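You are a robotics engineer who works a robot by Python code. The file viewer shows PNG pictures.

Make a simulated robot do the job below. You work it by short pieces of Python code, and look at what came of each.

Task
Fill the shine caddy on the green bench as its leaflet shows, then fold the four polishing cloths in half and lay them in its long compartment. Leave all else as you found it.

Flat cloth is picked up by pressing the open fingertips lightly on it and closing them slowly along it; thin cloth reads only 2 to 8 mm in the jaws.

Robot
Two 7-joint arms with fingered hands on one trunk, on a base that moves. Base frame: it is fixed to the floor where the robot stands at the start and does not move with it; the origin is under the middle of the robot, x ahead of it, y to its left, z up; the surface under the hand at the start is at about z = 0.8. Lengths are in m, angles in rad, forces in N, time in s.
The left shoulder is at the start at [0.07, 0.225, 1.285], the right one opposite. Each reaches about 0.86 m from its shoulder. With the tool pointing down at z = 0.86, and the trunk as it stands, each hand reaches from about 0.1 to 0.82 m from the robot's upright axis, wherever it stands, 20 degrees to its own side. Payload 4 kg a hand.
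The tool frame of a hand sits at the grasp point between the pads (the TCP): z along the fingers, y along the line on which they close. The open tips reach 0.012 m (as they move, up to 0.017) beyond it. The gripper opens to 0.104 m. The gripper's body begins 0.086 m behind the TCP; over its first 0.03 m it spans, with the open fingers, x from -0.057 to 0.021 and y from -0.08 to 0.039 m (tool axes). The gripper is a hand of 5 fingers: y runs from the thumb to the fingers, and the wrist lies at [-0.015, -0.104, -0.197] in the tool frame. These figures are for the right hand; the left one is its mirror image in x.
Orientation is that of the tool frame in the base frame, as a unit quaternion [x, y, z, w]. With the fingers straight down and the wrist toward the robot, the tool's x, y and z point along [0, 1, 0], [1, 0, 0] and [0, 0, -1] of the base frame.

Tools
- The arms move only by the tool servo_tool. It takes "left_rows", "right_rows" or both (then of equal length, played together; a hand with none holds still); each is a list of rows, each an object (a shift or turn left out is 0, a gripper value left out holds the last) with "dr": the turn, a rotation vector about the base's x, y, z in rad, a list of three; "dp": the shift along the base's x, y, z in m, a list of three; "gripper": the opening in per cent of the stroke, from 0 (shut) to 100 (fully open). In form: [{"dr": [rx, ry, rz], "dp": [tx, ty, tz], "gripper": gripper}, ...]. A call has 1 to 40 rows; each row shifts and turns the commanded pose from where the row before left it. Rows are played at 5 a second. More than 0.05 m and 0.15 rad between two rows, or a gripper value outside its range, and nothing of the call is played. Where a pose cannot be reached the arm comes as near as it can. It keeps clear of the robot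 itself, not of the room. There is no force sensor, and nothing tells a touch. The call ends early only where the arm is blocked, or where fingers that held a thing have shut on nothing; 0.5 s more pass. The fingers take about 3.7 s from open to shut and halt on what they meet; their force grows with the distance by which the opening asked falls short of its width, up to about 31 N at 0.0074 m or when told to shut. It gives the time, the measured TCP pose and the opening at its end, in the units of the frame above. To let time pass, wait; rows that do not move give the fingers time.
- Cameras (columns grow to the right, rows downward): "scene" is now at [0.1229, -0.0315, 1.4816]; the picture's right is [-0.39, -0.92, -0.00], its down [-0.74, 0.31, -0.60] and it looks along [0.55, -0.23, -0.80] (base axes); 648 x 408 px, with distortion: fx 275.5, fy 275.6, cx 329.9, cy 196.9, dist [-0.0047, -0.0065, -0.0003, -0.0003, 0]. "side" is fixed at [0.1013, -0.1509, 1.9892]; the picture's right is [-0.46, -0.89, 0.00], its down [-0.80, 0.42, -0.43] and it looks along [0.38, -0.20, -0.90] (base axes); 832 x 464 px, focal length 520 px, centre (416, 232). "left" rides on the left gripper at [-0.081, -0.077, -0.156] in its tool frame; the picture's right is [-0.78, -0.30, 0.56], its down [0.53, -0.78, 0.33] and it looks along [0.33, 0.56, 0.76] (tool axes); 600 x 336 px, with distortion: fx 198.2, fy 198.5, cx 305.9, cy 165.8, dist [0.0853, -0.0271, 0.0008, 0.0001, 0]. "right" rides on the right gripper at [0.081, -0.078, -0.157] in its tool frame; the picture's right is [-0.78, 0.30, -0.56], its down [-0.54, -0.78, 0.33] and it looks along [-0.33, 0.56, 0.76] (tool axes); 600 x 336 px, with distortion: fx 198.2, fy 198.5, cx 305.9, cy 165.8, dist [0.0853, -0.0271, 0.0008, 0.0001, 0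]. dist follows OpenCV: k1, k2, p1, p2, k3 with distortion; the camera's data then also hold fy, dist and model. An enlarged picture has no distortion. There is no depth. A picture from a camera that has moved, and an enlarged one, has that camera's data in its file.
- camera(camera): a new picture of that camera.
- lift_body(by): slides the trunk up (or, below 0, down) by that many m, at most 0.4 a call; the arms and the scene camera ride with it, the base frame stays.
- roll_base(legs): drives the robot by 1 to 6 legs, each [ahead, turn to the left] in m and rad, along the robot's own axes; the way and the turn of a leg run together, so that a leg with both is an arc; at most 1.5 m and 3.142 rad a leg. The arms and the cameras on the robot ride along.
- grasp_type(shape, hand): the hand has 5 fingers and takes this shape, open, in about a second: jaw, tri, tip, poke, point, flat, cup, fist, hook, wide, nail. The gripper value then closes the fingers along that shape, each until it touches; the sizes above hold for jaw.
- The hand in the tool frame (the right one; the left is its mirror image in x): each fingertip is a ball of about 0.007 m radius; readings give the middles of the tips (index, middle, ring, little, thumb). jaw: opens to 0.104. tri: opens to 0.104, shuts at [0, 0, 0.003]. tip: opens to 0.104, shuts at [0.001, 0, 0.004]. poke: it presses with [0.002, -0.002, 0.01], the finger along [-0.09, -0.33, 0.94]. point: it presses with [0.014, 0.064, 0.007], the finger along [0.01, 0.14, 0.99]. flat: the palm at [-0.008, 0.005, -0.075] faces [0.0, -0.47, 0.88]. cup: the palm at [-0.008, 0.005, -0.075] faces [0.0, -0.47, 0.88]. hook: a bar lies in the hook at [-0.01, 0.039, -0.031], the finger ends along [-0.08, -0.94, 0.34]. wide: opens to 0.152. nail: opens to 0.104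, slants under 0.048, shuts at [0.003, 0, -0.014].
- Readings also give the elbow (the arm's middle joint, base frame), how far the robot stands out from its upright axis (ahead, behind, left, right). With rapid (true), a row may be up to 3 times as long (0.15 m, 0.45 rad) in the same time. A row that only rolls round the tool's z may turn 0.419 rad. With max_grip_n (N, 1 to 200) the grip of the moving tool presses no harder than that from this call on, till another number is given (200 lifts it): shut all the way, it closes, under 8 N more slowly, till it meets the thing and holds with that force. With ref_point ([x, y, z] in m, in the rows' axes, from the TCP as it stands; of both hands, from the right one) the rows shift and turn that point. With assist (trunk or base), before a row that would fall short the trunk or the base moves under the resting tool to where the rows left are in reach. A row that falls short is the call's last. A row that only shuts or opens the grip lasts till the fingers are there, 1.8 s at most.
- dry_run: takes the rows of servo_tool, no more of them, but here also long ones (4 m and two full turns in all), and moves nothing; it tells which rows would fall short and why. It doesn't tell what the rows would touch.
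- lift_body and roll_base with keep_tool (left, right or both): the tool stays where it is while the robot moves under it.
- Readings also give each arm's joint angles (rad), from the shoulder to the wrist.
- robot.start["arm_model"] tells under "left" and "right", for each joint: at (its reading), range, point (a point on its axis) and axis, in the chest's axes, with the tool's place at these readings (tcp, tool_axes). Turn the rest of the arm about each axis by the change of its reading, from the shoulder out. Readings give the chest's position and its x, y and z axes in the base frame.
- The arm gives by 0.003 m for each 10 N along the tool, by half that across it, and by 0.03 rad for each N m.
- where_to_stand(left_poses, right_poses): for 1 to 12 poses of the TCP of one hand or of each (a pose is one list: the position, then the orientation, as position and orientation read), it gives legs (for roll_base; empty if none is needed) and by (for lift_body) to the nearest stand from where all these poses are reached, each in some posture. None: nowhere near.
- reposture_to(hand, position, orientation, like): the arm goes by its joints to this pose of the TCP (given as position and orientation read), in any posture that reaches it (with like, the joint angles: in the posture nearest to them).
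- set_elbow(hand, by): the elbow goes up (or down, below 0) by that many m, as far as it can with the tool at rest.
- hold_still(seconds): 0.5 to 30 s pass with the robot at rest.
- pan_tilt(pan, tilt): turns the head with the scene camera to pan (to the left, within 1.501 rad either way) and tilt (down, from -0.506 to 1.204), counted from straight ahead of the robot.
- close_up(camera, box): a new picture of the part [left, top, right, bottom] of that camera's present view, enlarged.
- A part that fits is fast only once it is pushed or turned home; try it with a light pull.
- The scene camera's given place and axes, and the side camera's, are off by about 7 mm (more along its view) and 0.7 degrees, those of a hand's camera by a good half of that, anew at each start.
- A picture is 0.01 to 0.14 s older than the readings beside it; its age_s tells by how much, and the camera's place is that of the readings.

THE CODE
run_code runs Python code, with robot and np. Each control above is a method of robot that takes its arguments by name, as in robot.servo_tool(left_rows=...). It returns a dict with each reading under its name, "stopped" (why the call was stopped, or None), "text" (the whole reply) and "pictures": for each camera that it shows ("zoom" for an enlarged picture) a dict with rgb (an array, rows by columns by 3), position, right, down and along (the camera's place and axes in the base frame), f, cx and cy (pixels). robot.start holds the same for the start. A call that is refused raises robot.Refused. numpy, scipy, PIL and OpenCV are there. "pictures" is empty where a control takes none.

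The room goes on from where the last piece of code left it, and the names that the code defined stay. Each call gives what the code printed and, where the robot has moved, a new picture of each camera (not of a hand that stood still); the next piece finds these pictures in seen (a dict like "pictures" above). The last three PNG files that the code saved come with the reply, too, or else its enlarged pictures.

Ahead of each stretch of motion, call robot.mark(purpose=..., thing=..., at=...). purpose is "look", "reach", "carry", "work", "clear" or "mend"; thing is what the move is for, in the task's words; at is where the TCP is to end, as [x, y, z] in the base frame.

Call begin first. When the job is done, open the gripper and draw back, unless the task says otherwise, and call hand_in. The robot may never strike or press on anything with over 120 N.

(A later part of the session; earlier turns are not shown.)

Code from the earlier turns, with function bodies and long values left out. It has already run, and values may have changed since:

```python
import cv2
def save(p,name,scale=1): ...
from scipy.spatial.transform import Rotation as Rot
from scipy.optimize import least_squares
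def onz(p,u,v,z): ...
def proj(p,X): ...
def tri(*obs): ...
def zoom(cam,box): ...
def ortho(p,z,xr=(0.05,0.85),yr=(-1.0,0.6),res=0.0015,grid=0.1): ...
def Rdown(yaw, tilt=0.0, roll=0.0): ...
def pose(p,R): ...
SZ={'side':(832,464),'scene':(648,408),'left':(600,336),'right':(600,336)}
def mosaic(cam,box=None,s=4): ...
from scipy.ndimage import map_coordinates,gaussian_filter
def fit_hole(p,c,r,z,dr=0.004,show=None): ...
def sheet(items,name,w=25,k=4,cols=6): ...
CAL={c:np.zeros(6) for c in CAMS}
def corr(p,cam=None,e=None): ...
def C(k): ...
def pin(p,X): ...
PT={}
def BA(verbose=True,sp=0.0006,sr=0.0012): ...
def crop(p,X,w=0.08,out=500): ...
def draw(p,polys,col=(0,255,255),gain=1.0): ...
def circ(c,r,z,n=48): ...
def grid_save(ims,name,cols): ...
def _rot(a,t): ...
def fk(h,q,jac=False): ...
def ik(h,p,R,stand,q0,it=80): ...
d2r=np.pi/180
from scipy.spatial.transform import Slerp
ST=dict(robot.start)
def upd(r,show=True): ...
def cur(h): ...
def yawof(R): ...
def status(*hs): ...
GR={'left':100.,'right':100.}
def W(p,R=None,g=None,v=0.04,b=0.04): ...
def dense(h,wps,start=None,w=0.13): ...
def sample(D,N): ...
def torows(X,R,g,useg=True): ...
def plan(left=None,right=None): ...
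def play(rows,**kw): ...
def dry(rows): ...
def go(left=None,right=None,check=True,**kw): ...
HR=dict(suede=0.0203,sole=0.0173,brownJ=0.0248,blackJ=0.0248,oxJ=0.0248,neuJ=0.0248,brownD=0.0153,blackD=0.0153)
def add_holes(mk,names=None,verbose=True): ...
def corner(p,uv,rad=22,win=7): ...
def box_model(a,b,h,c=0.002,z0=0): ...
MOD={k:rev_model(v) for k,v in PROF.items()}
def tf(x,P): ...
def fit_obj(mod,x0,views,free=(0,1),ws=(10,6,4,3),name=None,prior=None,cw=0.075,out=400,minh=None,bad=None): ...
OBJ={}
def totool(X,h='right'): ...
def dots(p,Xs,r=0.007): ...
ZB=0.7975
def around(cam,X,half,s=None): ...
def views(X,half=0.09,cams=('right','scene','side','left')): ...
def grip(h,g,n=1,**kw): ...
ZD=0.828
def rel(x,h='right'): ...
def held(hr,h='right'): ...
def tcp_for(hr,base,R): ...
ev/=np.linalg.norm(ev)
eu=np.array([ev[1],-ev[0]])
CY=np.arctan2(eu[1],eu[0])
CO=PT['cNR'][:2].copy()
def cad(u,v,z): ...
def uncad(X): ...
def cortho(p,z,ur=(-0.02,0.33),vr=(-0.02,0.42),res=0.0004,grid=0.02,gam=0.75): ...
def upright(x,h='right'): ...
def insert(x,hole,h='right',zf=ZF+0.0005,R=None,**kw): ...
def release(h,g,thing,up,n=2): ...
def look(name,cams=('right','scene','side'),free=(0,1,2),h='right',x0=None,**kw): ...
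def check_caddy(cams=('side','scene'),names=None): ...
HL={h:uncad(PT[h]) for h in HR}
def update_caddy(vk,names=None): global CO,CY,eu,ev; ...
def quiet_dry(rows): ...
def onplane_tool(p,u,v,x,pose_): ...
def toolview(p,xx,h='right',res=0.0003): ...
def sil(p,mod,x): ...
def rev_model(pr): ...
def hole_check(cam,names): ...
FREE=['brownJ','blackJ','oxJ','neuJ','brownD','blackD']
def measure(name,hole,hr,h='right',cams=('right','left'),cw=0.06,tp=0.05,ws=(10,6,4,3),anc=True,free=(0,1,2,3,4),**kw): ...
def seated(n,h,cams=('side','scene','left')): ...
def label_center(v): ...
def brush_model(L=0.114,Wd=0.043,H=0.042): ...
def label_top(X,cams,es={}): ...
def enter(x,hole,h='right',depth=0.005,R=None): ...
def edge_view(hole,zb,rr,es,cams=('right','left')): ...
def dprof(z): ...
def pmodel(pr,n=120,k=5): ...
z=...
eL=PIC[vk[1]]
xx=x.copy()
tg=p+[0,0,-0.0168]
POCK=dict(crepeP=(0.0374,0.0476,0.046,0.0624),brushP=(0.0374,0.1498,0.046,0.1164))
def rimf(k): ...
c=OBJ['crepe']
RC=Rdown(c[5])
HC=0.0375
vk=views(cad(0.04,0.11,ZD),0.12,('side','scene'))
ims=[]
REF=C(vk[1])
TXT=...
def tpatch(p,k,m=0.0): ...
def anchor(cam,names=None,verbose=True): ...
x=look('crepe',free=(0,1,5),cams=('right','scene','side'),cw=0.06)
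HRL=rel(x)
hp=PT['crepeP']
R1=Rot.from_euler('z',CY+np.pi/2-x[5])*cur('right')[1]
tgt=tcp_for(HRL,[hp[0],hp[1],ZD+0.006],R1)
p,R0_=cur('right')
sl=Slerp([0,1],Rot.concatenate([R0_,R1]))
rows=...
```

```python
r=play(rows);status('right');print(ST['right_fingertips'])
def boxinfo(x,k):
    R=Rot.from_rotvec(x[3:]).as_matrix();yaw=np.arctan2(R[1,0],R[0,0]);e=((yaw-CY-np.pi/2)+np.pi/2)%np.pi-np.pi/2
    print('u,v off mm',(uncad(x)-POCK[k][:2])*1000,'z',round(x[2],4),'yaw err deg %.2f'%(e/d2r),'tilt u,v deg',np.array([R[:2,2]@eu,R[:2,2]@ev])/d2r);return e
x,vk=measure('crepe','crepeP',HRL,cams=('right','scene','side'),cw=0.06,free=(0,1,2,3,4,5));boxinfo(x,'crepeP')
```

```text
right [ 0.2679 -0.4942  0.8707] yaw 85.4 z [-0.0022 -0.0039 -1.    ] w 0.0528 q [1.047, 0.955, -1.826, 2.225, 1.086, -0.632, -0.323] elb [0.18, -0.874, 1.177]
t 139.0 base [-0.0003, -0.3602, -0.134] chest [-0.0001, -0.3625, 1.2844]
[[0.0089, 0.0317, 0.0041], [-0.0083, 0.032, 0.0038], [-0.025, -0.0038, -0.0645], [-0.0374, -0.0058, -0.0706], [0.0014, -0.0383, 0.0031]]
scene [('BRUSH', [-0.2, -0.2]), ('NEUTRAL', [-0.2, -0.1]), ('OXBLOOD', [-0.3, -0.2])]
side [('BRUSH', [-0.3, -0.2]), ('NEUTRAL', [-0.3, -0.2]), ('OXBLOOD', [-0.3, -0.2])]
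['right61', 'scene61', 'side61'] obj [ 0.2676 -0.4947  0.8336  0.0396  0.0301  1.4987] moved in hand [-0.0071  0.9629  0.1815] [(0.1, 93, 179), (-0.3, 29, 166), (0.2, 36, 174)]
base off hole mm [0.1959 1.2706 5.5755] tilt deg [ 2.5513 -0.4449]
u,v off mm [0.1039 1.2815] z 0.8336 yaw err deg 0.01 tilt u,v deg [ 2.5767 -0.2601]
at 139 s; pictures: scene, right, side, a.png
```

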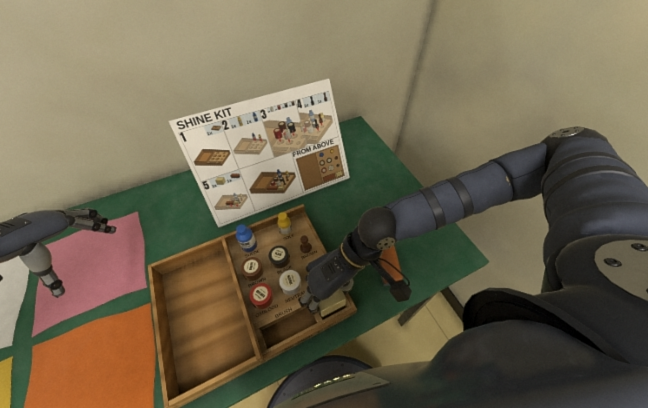

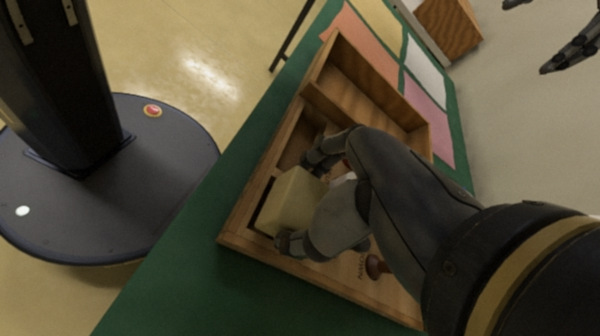

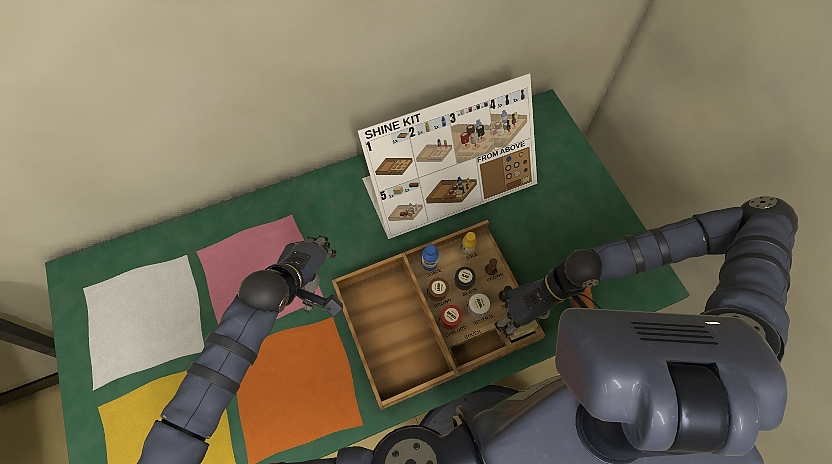

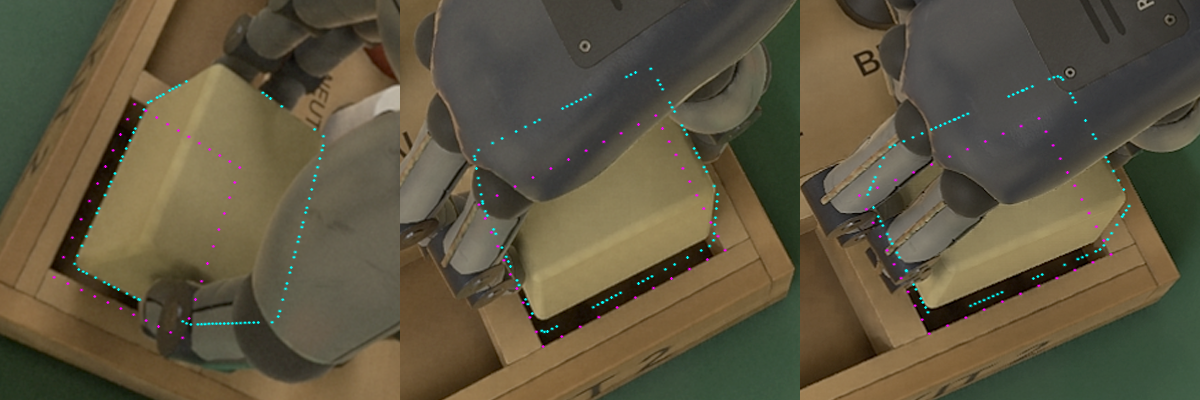

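```python
ims=[];VZ={}
for c_ in ('right','scene','side'):
    p=corr(around(c_,PT['crepeP']+[0,0,0.01],0.055),c_);VZ[c_]=p
    im=cortho(p,ZD,ur=(-0.005,0.075),vr=(-0.005,0.10),res=0.00015,grid=0.01,gam=0.6)
    for X in rimf('crepeP'):
        uu,vv=uncad(X);cv2.circle(im,(int(round((0.10-vv)/0.00015)),int(round((0.075-uu)/0.00015))),2,(255,0,255),-1)
    ims.append(im)
for im,n in zip(ims,'abc'): save(im,n+'.png',1.3)
for c_,p in VZ.items(): print(c_,uncad(p['position']),p['position'][2])
```

```text
right [-0.0398 -0.0261] 1.0275029267723124
scene [-0.1218  0.1288] 1.4741681513756497
side [-0.1514  0.3816] 1.9863083831632427
at 139 s; pictures: a.png, b.png, c.png
```

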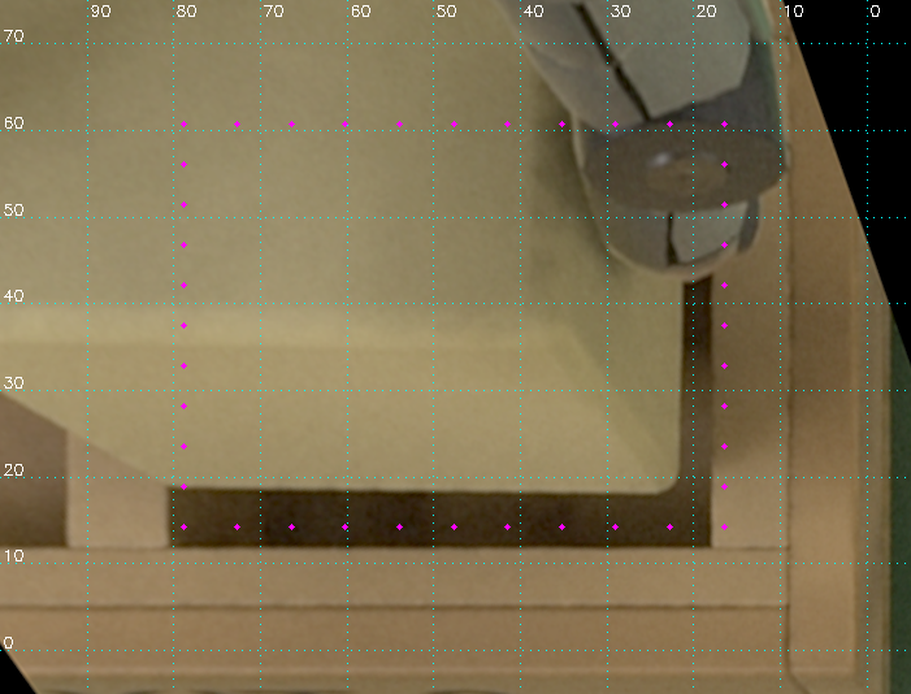

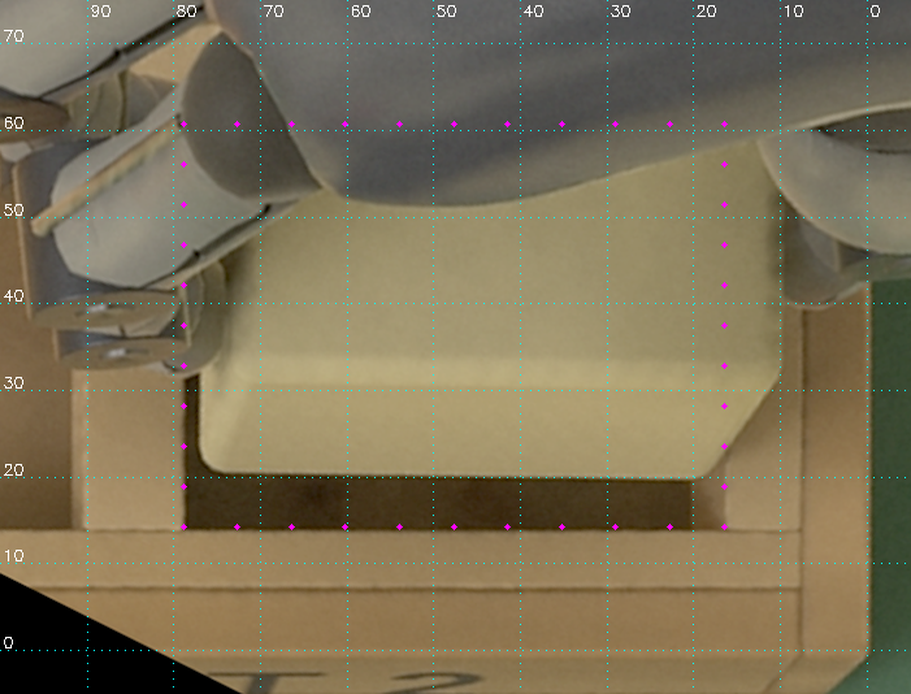

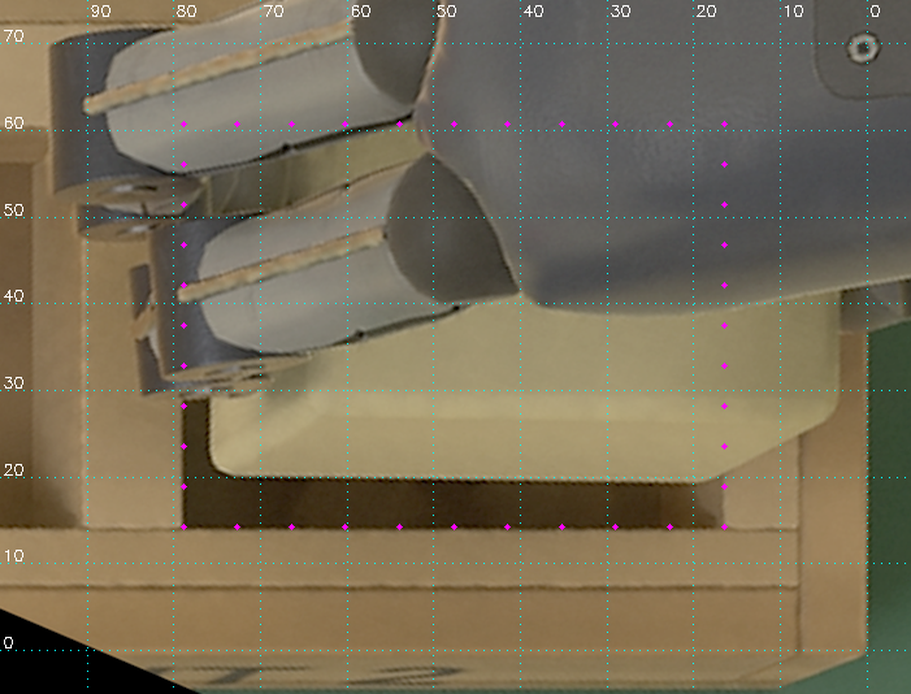

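```python
def boxpose(k,du,dv,zb,yawerr,tu=0,tv=0):
    R=Rot.from_rotvec(np.r_[ev*tu*d2r-eu*tv*d2r,0])*Rot.from_euler('z',CY+np.pi/2+yawerr*d2r)
    return np.r_[cad(POCK[k][0]+du/1000,POCK[k][1]+dv/1000,zb),R.as_rotvec()]
def boxR(x,h='right'): return Rot.from_euler('z',CY+np.pi/2)*Rot.from_rotvec(x[3:]).inv()*cur(h)[1]
x=boxpose('crepeP',2.8,0.3,0.834,-0.9,0.8);print(Rot.from_rotvec(x[3:]).apply([0,0,1]))
HRL=enter(x,'crepeP',R=boxR(x));status('right');print(ST['right_fingertips'])
def pocket_view(k,ur,vr,cams=('right','scene','side'),res=0.00015,sc=1.0):
    for c_,n in zip(cams,'abc'):
        p=corr(around(c_,PT[k]+[0,0,0.01],POCK[k][3]/2+0.025),c_)
        im=cortho(p,ZD,ur=ur,vr=vr,res=res,grid=0.01,gam=0.6)
        for X in rimf(k):
            uu,vv=uncad(X);cv2.circle(im,(int(round((vr[1]-vv)/res)),int(round((ur[1]-uu)/res))),2,(255,0,255),-1)
        save(im,n+'.png',sc);print(c_,uncad(p['position']),p['position'][2])
pocket_view('crepeP',(-0.005,0.075),(-0.005,0.10))
```

```text
[ 0.0139 -0.001   0.9999]
tcp off mm [-0.2487 -0.1944 -0.1624] chest [0.0003, -0.3627, 1.2843]
right [ 0.2643 -0.4945  0.8595] yaw 86.4 z [ 0.01   -0.0003 -0.9999] w 0.0528 q [1.023, 0.951, -1.838, 2.21, 1.058, -0.609, -0.344] elb [0.178, -0.873, 1.172]
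t 140.7 base [-0.0003, -0.3602, -0.134] chest [0.0003, -0.3627, 1.2843]
[[0.0089, 0.0317, 0.0041], [-0.0083, 0.032, 0.0038], [-0.025, -0.0038, -0.0645], [-0.0374, -0.0058, -0.0706], [0.0005, -0.0377, 0.0032]]
right [-0.0438 -0.0287] 1.0151463775012048
scene [-0.1211  0.1286] 1.474070147945897
side [-0.1514  0.3816] 1.9863083831632427
at 141 s; pictures: scene, right, side, a.png, b.png, c.png
```

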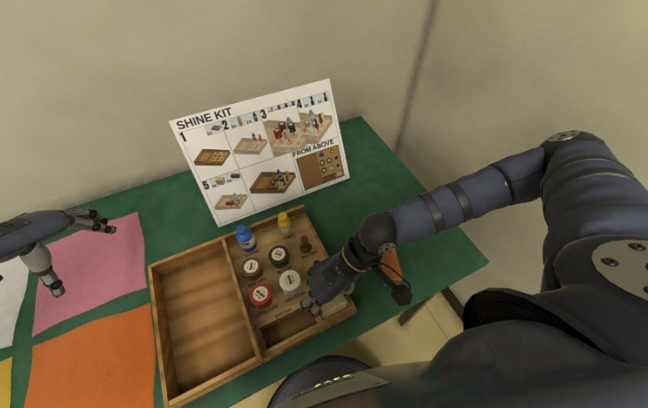

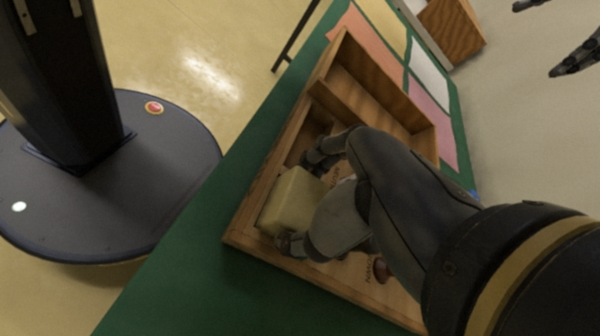

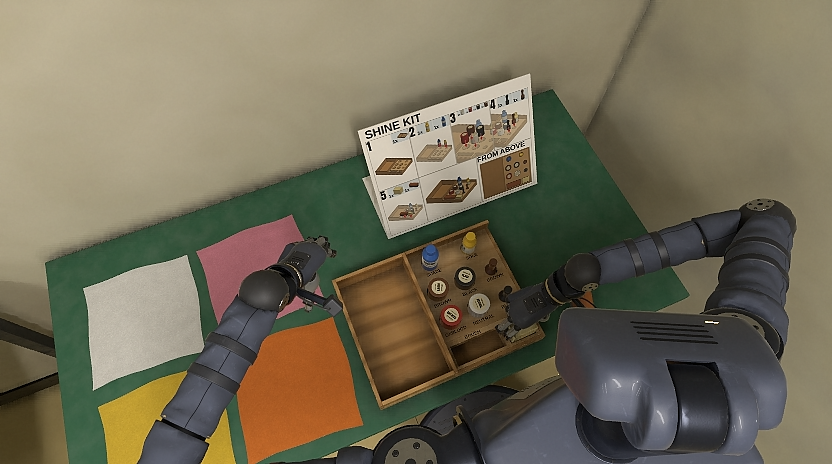

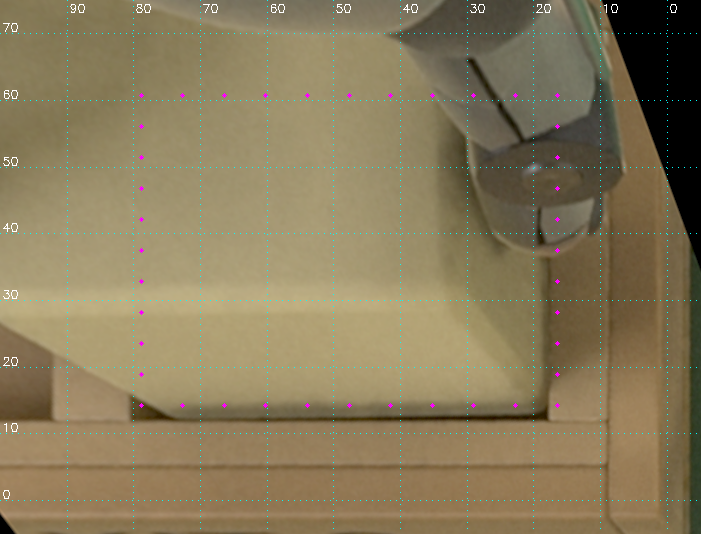

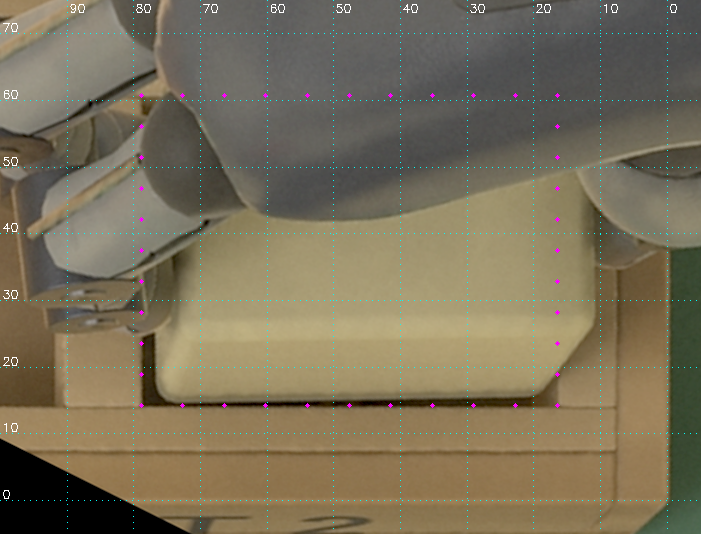

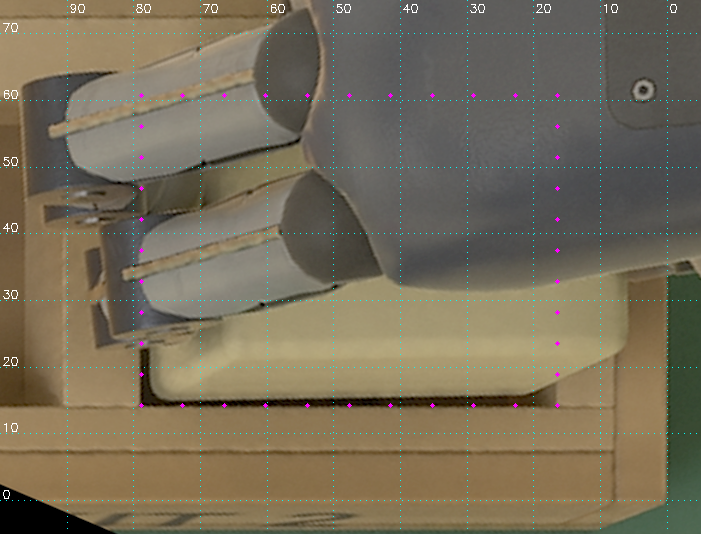

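```python
p,R=cur('right');tg=p+[0,0,-0.0165]
r=go(right=[W(tg,Rot.from_euler('z',-0.4*d2r)*R,v=0.006)]);print((cur('right')[0]-tg)*1000,ST['chest position'])
assert np.abs(cur('right')[0]-tg).max()<0.0017
p,Rp=cur('right')
release('right',66,'crepe block',0.90);print(ST['right_gripper_width'],cur('right')[0]-p)
c=OBJ['brush'];RB=Rdown(c[5]+np.pi/2);HB=0.037
robot.mark(purpose='reach',thing='shoe brush',at=[float(c[0]),float(c[1]),ZB+HB])
cb_=c[:2]+[-0.002,0.001]
r=go(right=[W([p[0],p[1],0.90],v=0.02,b=0.02),W([cb_[0],cb_[1],0.895],RB,g=64,b=0.025),W([cb_[0],cb_[1],ZB+HB],v=0.02)])
status('right');print(ST['right_fingertips'])
x=look('brush',free=(0,1,5),cams=('right','scene','side'),cw=0.08)
vk=views([*PT['crepeP'][:2],0.84],0.08,('scene','side'))
y,ims,med=fit_obj(MOD['crepe'],boxpose('crepeP',0,0,0.806,0),[C(k) for k in vk],free=(0,1,2,5),minh=0.83,cw=0.06);boxinfo(y,'crepeP');grid_save(ims,'b.png',2);OBJ['crepe']=y
```

```text
[0.2 0.8 1. ] [-0.0007, -0.3626, 1.2845]
0.0684 [-0.0001 -0.0003 -0.0008]
STOPPED: stopped in row 3 (right hand): the held thing left the tool; the commanded pose is now the measured one
t: 144.4
left_position: [0.496, -0.1438, 1.0396]
left_orientation: [0.92, 0.392, 0.0, -0.001]
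left_gripper_width: 0.1037
left_shape: jaw
left_fingertips: [[-0.0066, 0.0583, 0.0031], [0.0112, 0.0587, 0.0036], [0.0283, 0.0593, 0.0001], [0.0435, 0.0573, -0.0189], [-0.0001, -0.0589, 0.0018]]
left_joint angles: [1.215, 1.395, -1.342, 2.126, 1.374, -0.859, 0.129]
left_elbow: [0.215, 0.16, 1.262]
right_position: [0.2636, -0.4941, 0.871]
right_orientation: [0.034, 0.999, -0.001, 0.008]
right_gripper_width: 0.0686
right_shape: tri
right_fingertips: [[0.0088, 0.0401, 0.0041], [-0.0086, 0.041, 0.0039], [
right [ 0.2636 -0.4941  0.871 ] yaw 86.1 z [ 0.0159 -0.0025 -0.9999] w 0.0686 q [1.03, 0.965, -1.819, 2.243, 1.052, -0.634, -0.323] elb [0.175, -0.876, 1.175]
t 144.4 base [-0.0003, -0.3602, -0.134] chest [-0.0004, -0.3622, 1.2844]
[[0.0088, 0.0401, 0.0041], [-0.0086, 0.041, 0.0039], [-0.0246, -0.0062, -0.0564], [-0.0361, -0.0077, -0.0617], [0.0003, -0.0437, 0.0032]]
brush [ 0.2866 -0.6761  0.7975  0.      0.     -0.4358] [(-0.0, 77, 205), (0.5, 42, 203)] in tool [ -34.1245 -179.9025   74.3196]
u,v off mm [ 2.9628 -2.1101] z 0.7983 yaw err deg 4.07 tilt u,v deg [0. 0.]
at 144 s; pictures: scene, right, side, a.png, b.png
```

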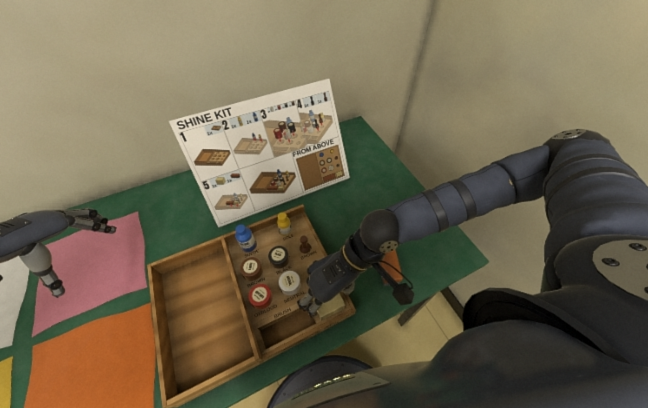

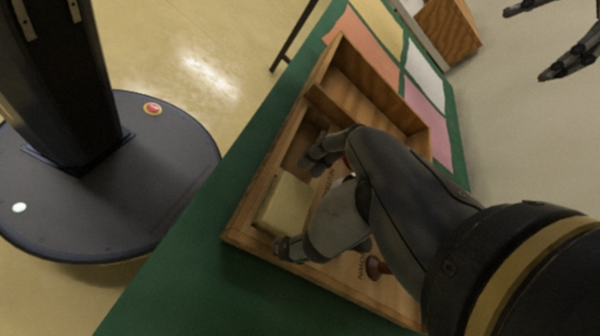

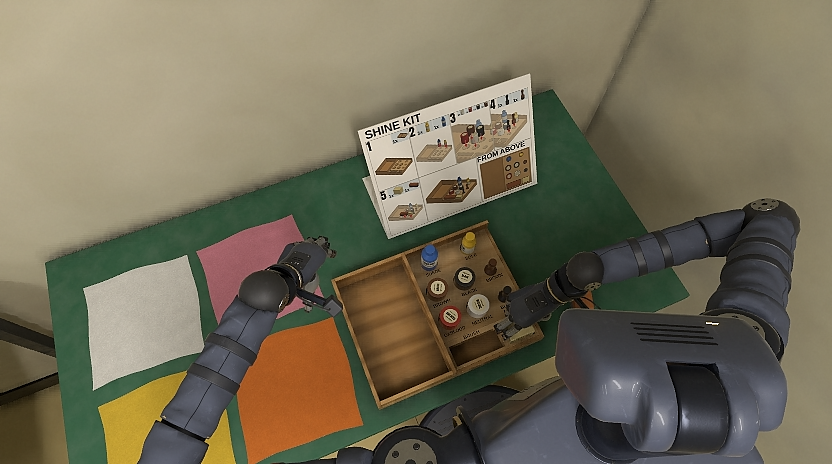

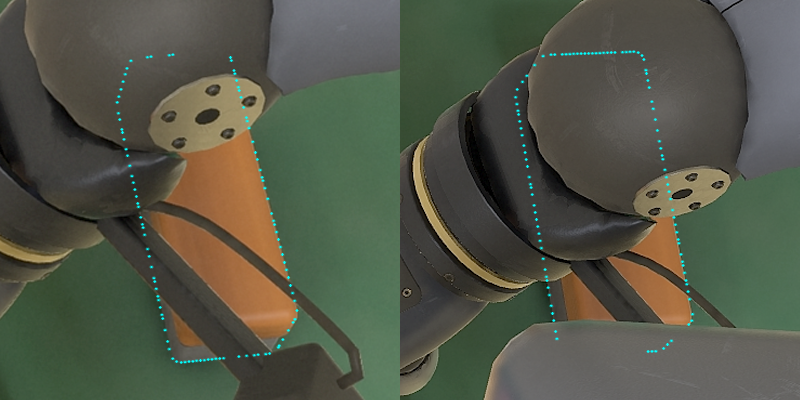

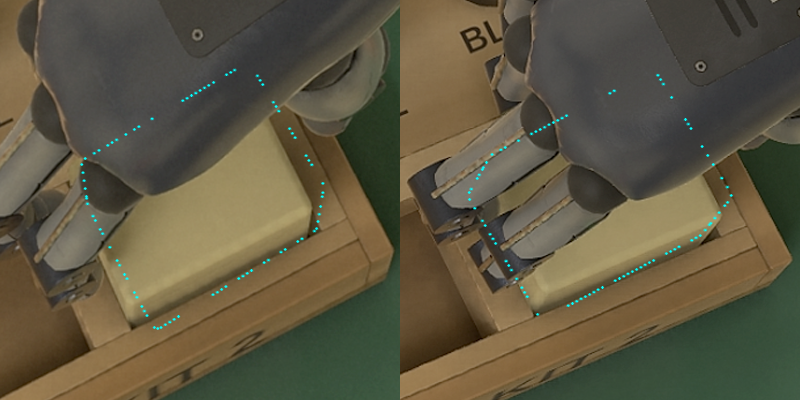

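```python
def update_caddy_txt(cams=('side','scene')):
    global CO,eu,ev,CY
    A=[];B=[]
    for cam in cams:
        p=corr(around(cam,cad(0.16,0.11,ZD),0.16),cam)
        for k,(u,v,a,b) in TXT.items():
            hp_=lambda I:gaussian_filter(I,3)-gaussian_filter(I,25)
            r_=cv2.matchTemplate(hp_(tpatch(p,k,0.008)),TREF[k],cv2.TM_CCOEFF_NORMED);j,i=np.unravel_index(r_.argmax(),r_.shape)
            if r_.max()>0.7: A.append((u,v));B.append(cad(u-(j-80)*1e-4,v-(i-80)*1e-4,ZD)[:2]);print(cam,k,round(float(r_.max()),2),-(j-80)*.1,-(i-80)*.1)
    return np.array(A),np.array(B)
TXT.update(SUEDE=(0.2365,0.1696,0.005,0.02),SOLE=(0.2395,0.0696,0.005,0.016),BROWNJ=(0.16,0.1817,0.005,0.022),BLACKJ=(0.16,0.1117,0.005,0.02),BROWND=(0.1695,0.0417,0.005,0.022))
# reference patches from the picture of the empty caddy, in the caddy's frame of that time
_s=(CO.copy(),eu.copy(),ev.copy());e0=PT['cFL'][:2]-PT['cFR'][:2];ev=e0/np.linalg.norm(e0);eu=np.array([ev[1],-ev[0]]);CO=PT['cNR'][:2].copy()
TREF={k:(lambda I:gaussian_filter(I,3)-gaussian_filter(I,25))(tpatch(C('scene2'),k)) for k in TXT}
CO,eu,ev=_s
A,B=update_caddy_txt()
save(around('scene',cad(0.09,0.08,0.85),0.12),'a.png',1.5);save(around('side',cad(0.09,0.08,0.85),0.12),'b.png',1.3);save(around('right',cad(0.06,0.05,0.85),0.08),'c.png',1.5)
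```

```text
side BRUSH 0.97 0.4 2.5
side NEUTRAL 0.97 0.30000000000000004 2.4000000000000004
side OXBLOOD 0.98 0.6000000000000001 2.4000000000000004
side SUEDE 0.98 0.4 1.5
side SOLE 0.97 -0.1 1.5
side BROWNJ 0.98 0.6000000000000001 1.9000000000000001
side BLACKJ 0.98 0.2 2.0
side BROWND 0.98 -0.2 2.0
scene BRUSH 0.97 0.30000000000000004 2.6
scene NEUTRAL 0.97 0.2 2.4000000000000004
scene OXBLOOD 0.98 0.5 2.5
scene SUEDE 0.98 0.5 1.5
scene SOLE 0.98 0.0 1.4000000000000001
scene BROWNJ 0.98 0.6000000000000001 2.0
scene BLACKJ 0.95 0.2 2.0
scene BROWND 0.98 -0.2 1.9000000000000001
at 144 s; pictures: a.png, b.png, c.png
```

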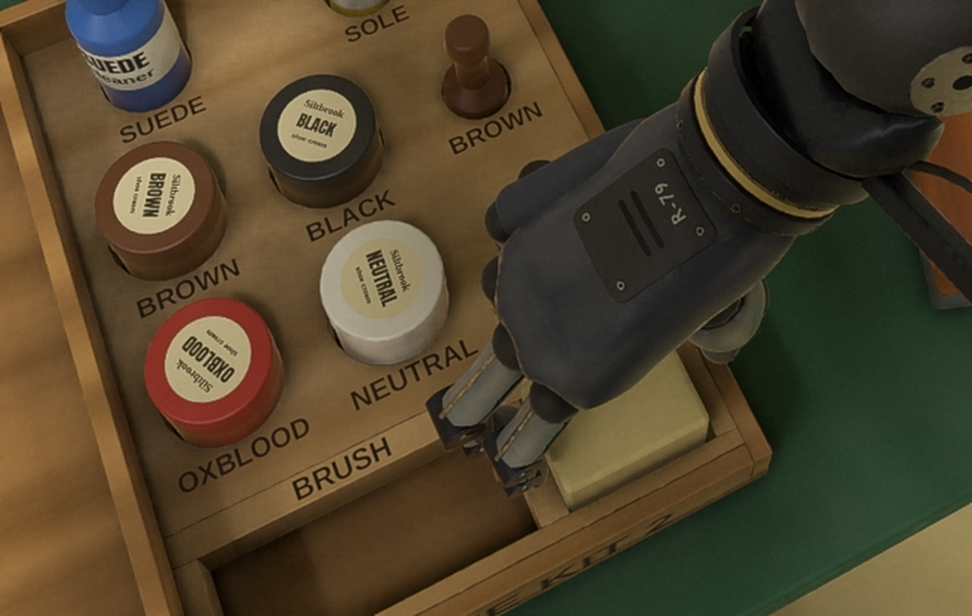

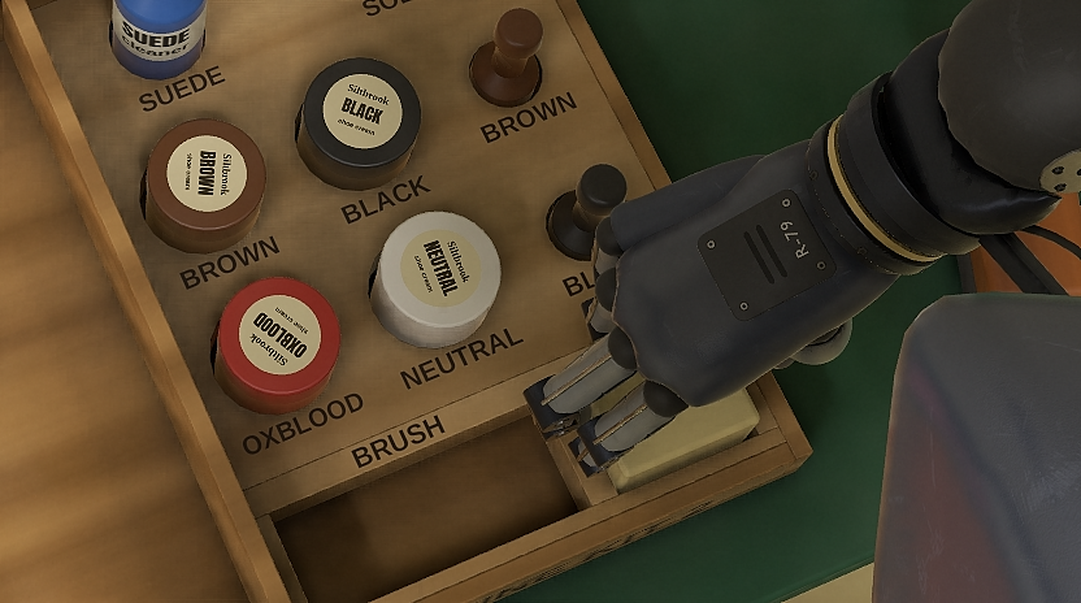

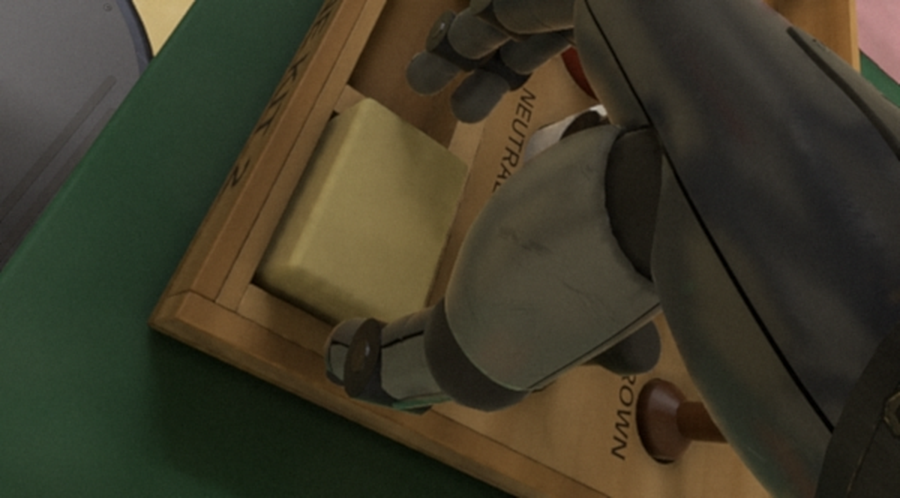

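```python
def set_caddy(A,B):
    global CO,eu,ev,CY
    f=lambda z:np.r_[(A@np.array([[np.cos(z[2]),np.sin(z[2])],[-np.sin(z[2]),np.cos(z[2])]])+z[:2]-B).ravel(),(z[2]-CY)*0.005]
    s=least_squares(f,[*CO,CY],loss='soft_l1',f_scale=0.0003);print('caddy',(s.x[:2]-CO)*1000,(s.x[2]-CY)/d2r)
    CO=s.x[:2];CY=s.x[2];eu=np.array([np.cos(CY),np.sin(CY)]);ev=np.array([-eu[1],eu[0]])
    for h in HR: PT[h]=cad(*HL[h],ZD)
    for k in POCK: PT[k]=cad(*POCK[k][:2],ZD)
set_caddy(A,B)
def anchor(cam,names=None,verbose=True):
    O=[];p0=corr(robot.camera(camera=cam)['pictures'][cam],cam);W_,H_=SZ[cam]
    for k,(u,v,a,b) in list(TXT.items())[:5]:
        X=cad(u,v,ZD)
        if (X-p0['position'])@p0['along']<0.08: continue
        uv=proj(p0,[cad(u,v-b,ZD),cad(u,v+b,ZD)])
        if uv.min()<4 or uv[:,0].max()>W_-4 or uv[:,1].max()>H_-4: continue
        z_=around(cam,X,0.055);p=corr(z_,cam);hp_=lambda I:gaussian_filter(I,3)-gaussian_filter(I,25)
        r_=cv2.matchTemplate(hp_(tpatch(p,k,0.005)),TREF[k],cv2.TM_CCOEFF_NORMED);j,i=np.unravel_index(r_.argmax(),r_.shape)
        if r_.max()>0.75: Xo=cad(u-(j-50)*1e-4,v-(i-50)*1e-4,ZD);O.append((z_,k,pin(p,Xo)[0],Xo,X))
    if not O: return np.zeros(6)
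    def f(e): return np.concatenate([e[:3]/0.0008,e[3:]/0.0015]+[(onz(corr(z_,cam,CAL[cam]+e),*uv,ZD)-X)[:2]/0.0002 for z_,k,uv,Xo,X in O])
    s=least_squares(f,np.zeros(6),x_scale=0.001,loss='soft_l1',f_scale=2)
    if verbose: print(cam,[(k,np.round((Xo-X)[:2]*1000,1).tolist()) for z_,k,uv,Xo,X in O])
    return s.x
GR['right']=66;p,_=cur('right')
r=go(right=[W([p[0],p[1],0.90],v=0.02,b=0.02),W([cb_[0],cb_[1],0.895],RB,g=66,b=0.025),W([cb_[0],cb_[1],ZB+HB],v=0.02)])
status('right');print(ST['right_fingertips'])
x=look('brush',free=(0,1,5),cams=('right','scene','side'),cw=0.08)
vk=views([*PT['crepeP'][:2],0.84],0.08,('scene','side'))
y,ims,med=fit_obj(MOD['crepe'],boxpose('crepeP',0,0,0.806,0),[C(k) for k in vk],free=(0,1,2,5),minh=0.84,cw=0.06,prior=[0.002]*3+[0.02]*3);boxinfo(y,'crepeP');grid_save(ims,'b.png',2);OBJ['crepe']=y
```

```text
caddy [-0.2667  2.9503] -0.33768230796446635
right [ 0.2851 -0.6751  0.8339] yaw 65.4 z [ 0.0009  0.0039 -1.    ] w 0.0686 q [0.965, 1.363, -1.808, 2.002, 1.735, -0.387, -1.025] elb [0.065, -0.92, 1.231]
t 147.0 base [-0.0003, -0.3602, -0.134] chest [-0.0002, -0.3626, 1.2844]
[[0.0088, 0.0401, 0.0041], [-0.0086, 0.041, 0.0039], [-0.0242, -0.0069, -0.0555], [-0.0361, -0.0077, -0.0617], [-0.0004, -0.0415, 0.003]]
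brush [ 0.2866 -0.676   0.7975  0.      0.     -0.4333] [(-1.3, 36, 199), (0.2, 112, 207), (0.2, 83, 208)] in tool [-1.7867 -0.347  36.3974]
u,v off mm [0.3298 0.424 ] z 0.8031 yaw err deg -0.11 tilt u,v deg [0. 0.]
at 147 s; pictures: scene, right, side, a.png, b.png
```

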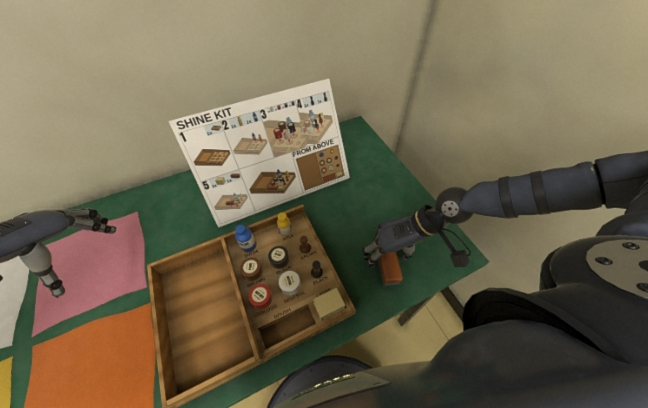

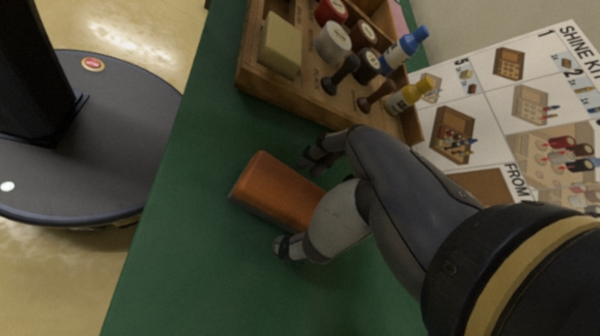

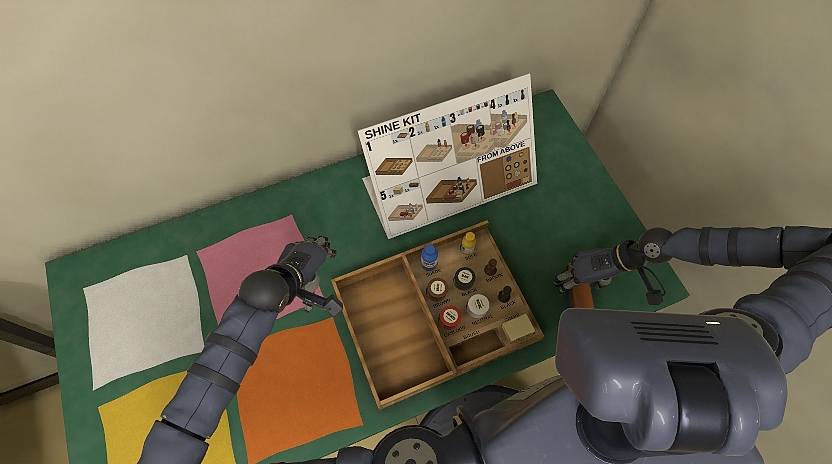

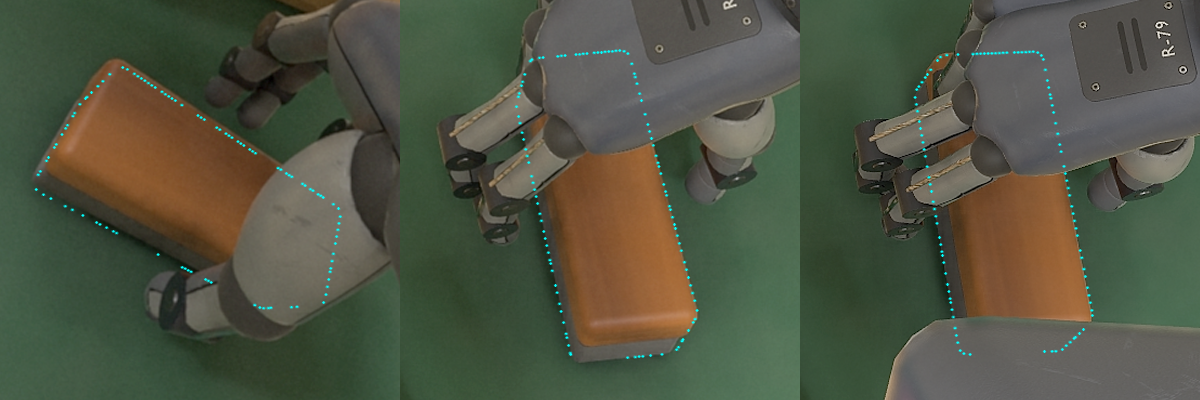

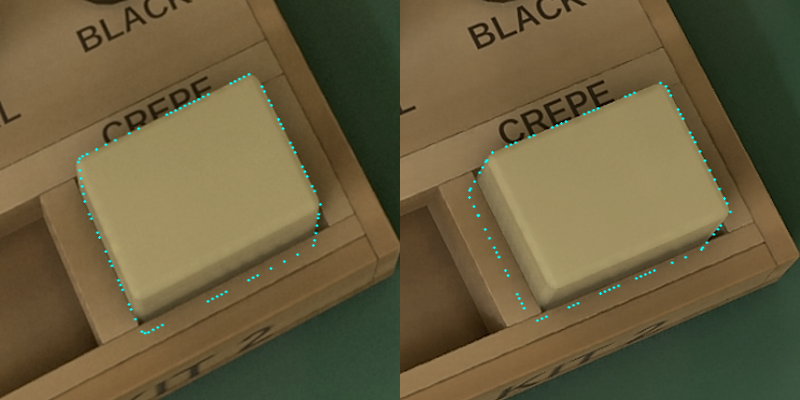

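```python
OBJ['brush']=x
r=grip('right',0,max_grip_n=10);print(ST['right_gripper_width'],ST['right_fingertips'])
x=look('brush',free=(0,1,5),cams=('scene','side'),cw=0.08)
assert 0.034<ST['right_gripper_width']<0.048
vk=views(x[:3]+[0,0,0.02],0.1,('right',));xr,ims,med=fit_obj(MOD['brush'],x,[C(vk[0])],free=(0,1,5),cw=0.08);print('by hand camera',xr,med,totool(xr[:3])*1000)
HRL=rel(xr);hp=PT['brushP']
R1=Rot.from_euler('z',CY-np.pi/2-xr[5])*cur('right')[1];print(yawof(R1)/d2r)
tgt=tcp_for(HRL,[hp[0],hp[1],ZD+0.007],R1);p,R0_=cur('right')
robot.mark(purpose='carry',thing='shoe brush',at=[float(tgt[0]),float(tgt[1]),0.843])
sl=Slerp([0,1],Rot.concatenate([R0_,R1]))
rows=plan(right=[W([p[0],p[1],0.905],v=0.03,b=0.025),W([0.27,-0.60,0.91],sl(0.55),b=0.04),W([0.27,-0.50,0.91],sl(0.9),b=0.04),W([tgt[0],tgt[1],0.905],R1,b=0.015),W(tgt,v=0.012)])
print(dry(rows),len(rows['right_rows']))
```

```text
0.0389 [[0.008, 0.0249, 0.0038], [-0.0088, 0.0245, 0.0031], [-0.0251, -0.0068, -0.0597], [-0.0362, -0.0082, -0.066], [-0.0008, -0.0294, 0.0027]]
brush [ 0.2865 -0.6765  0.7975  0.      0.     -0.4358] [(0.1, 79, 208), (0.5, 71, 208)] in tool [-1.7219 -0.7076 36.7961]
by hand camera [ 0.2857 -0.6737  0.7975  0.      0.     -0.4388] [(-0.5, 105, 196)] [ 0.2076  1.5216 36.8064]
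-3.9215459983252217
right hand would fall short: row 9, 10, 11, 12, 13 (row 9: joint 4 at its end (1 is at the shoulder); short by 0.013 m and 0.07 rad; another posture of the arm reaches the last pose; with assist the robot looks for a place from which the rows are in reach)
right fingertips at the last pose, as now bent (base frame): [[0.299, -0.386, 0.868], [0.298, -0.403, 0.868], [0.265, -0.416, 0.932], [0.263, -0.427, 0.938], [0.245, -0.39, 0.869]] 18
at 149 s; pictures: scene, right, side, a.png
```

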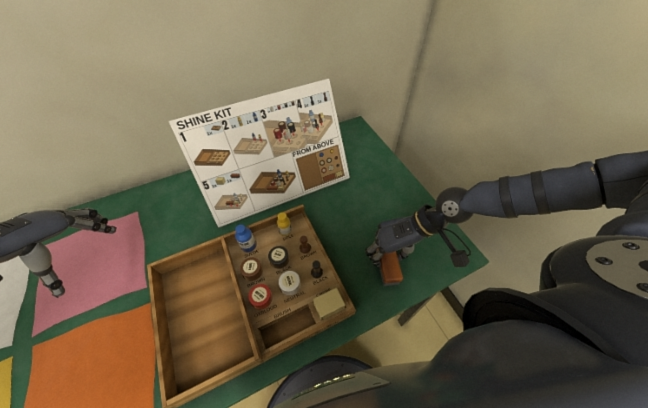

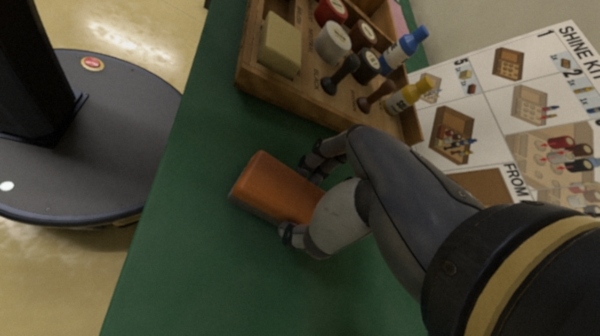

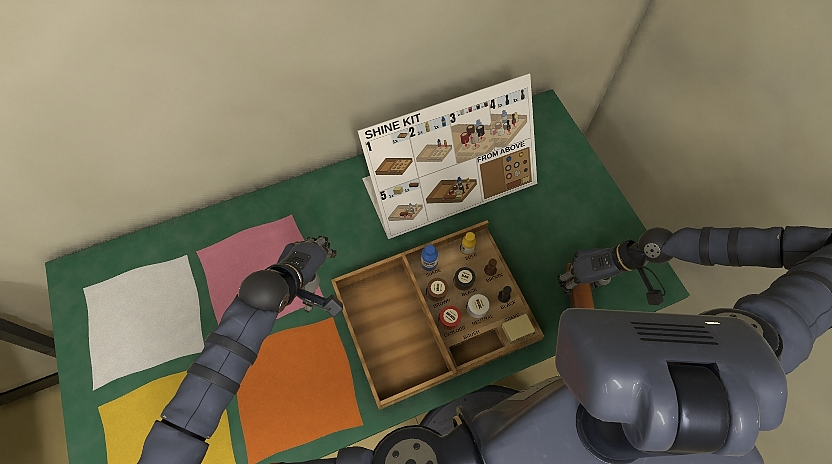

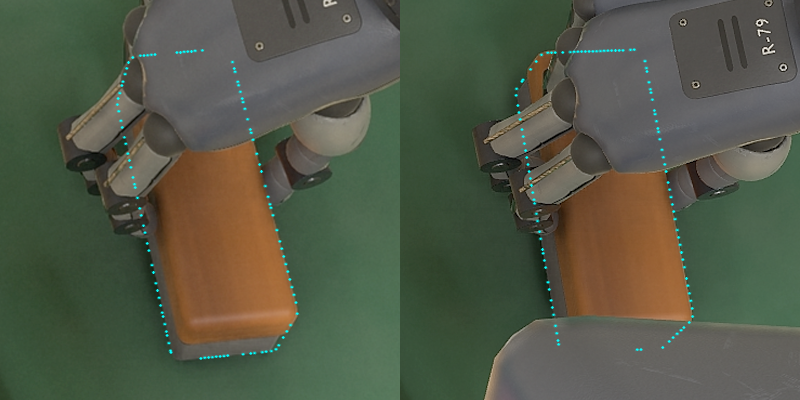

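```python
for a1,a2,xx_,zz in [(0.1,0.55,0.30,0.925),(0.05,0.4,0.31,0.925),(0.0,0.3,0.32,0.925)]:
    rows=plan(right=[W([p[0],p[1],0.92],v=0.03,b=0.025),W([xx_,-0.57,zz],sl(a1),b=0.04),W([xx_,-0.46,zz],sl(a2),b=0.04),W([tgt[0],tgt[1],0.905],R1,b=0.012),W(tgt,v=0.012)])
    t=dry(rows);print(t[:200],len(rows['right_rows']))
    if t.startswith('every'): break
```

```text
right hand would fall short: row 14, 15 (row 14: the arm would meet the robot's body; short by 0.005 m and 0.035 rad; another posture of the arm reaches the last pose; with assist the robot looks for  18
right hand would fall short: row 15, 16 (row 15: the arm would meet the robot's body; short by 0.005 m and 0.052 rad; another posture of the arm reaches the last pose; with assist the robot looks for  19
right hand would fall short: row 16, 17 (row 16: the arm would meet the robot's body; short by 0.005 m and 0.052 rad; another posture of the arm reaches the last pose; with assist the robot looks for  20
at 149 s; pictures: scene, side
```

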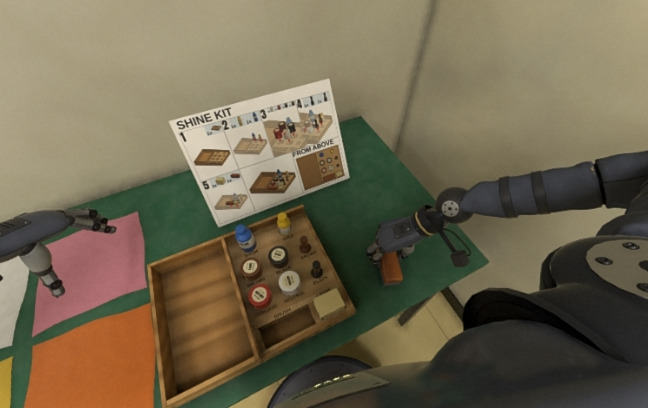

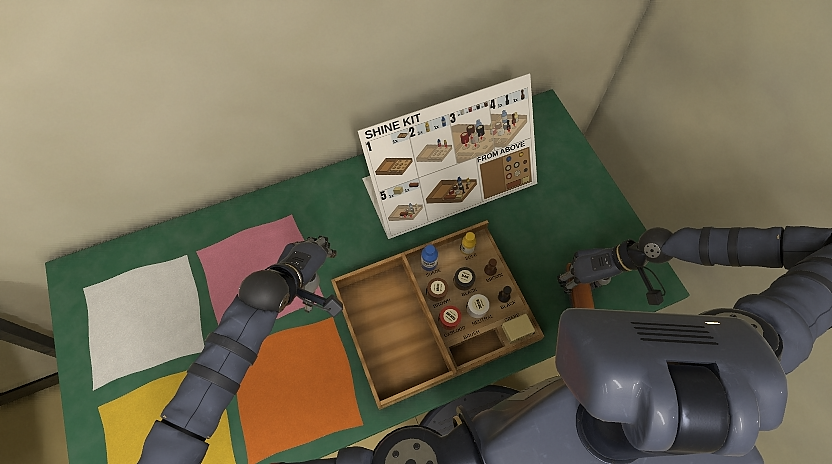

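```python
def clear_brush(rows):
    P,R=cur('right');worst=[]
    obs=[(PT['blackD'],0.0095,0.881),(PT['neuJ'],0.0235,0.860),(PT['oxJ'],0.0235,0.860),(PT['brownD'],0.0095,0.881)]
    for row in rows['right_rows']:
        for k in range(3):
            P=P+np.array(row['dp'])/3;R=Rot.from_rotvec(np.array(row['dr'])/3)*R
            S=(R*HRL[1]).apply(MOD['brush']['S'][::7])+P+R.apply(HRL[0])
            d=[np.maximum(np.linalg.norm(S[:,:2]-c[:2],axis=1)-r_,S[:,2]-zt).min() for c,r_,zt in obs]
            U=np.stack([(S[:,:2]-CO)@eu,(S[:,:2]-CO)@ev],1)
            d.append(np.maximum.reduce([abs(U[:,0]-0.0375)-0.022,abs(U[:,1]-0.0477)-0.03,S[:,2]-0.851]).min())
            d.append(np.maximum.reduce([abs(U[:,1]-0.2225)-0.004,S[:,2]-0.856]).min())
            worst.append(d)
    return np.min(worst,0)*1000
for a2,z2,a3,z3 in [(0.55,0.915,0.85,0.897),(0.5,0.915,0.8,0.897),(0.55,0.91,0.9,0.89),(0.6,0.91,1.0,0.885)]:
    wp=[W([p[0],p[1],0.92],v=0.03,b=0.025),W([0.29,-0.57,0.93],sl(0.1),b=0.04),W([0.285,-0.45,z2+0.005],sl(a2),b=0.03),W([tgt[0],tgt[1]-0.003,z3],sl(a3),v=0.025,b=0.008),W(tgt,R1,v=0.01)]
    rows=plan(right=wp);t=dry(plan(right=wp+[W(tgt-[0,0,0.03],v=0.01)]));print(t[:150],len(rows['right_rows']),clear_brush(rows))
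    if t.startswith('every'): break
```

```text
right hand would fall short: row 14 (row 14: the arm would meet the robot's body; short by 0.01 m and 0.07 rad; another posture of the arm reaches the 17 [ 5.7607 20.4777 36.3984 72.4942  9.3766 11.6383]
every row is in reach
right fingertips at the last pose, as now bent (base frame): [[0.299, -0.386, 0.838], [0.298, -0.403, 0.838], [0.265, -0.416, 0. 16 [ 5.4056 18.3123 36.3984 71.2656  9.0699 11.3212]
at 149 s; pictures: scene, side
```

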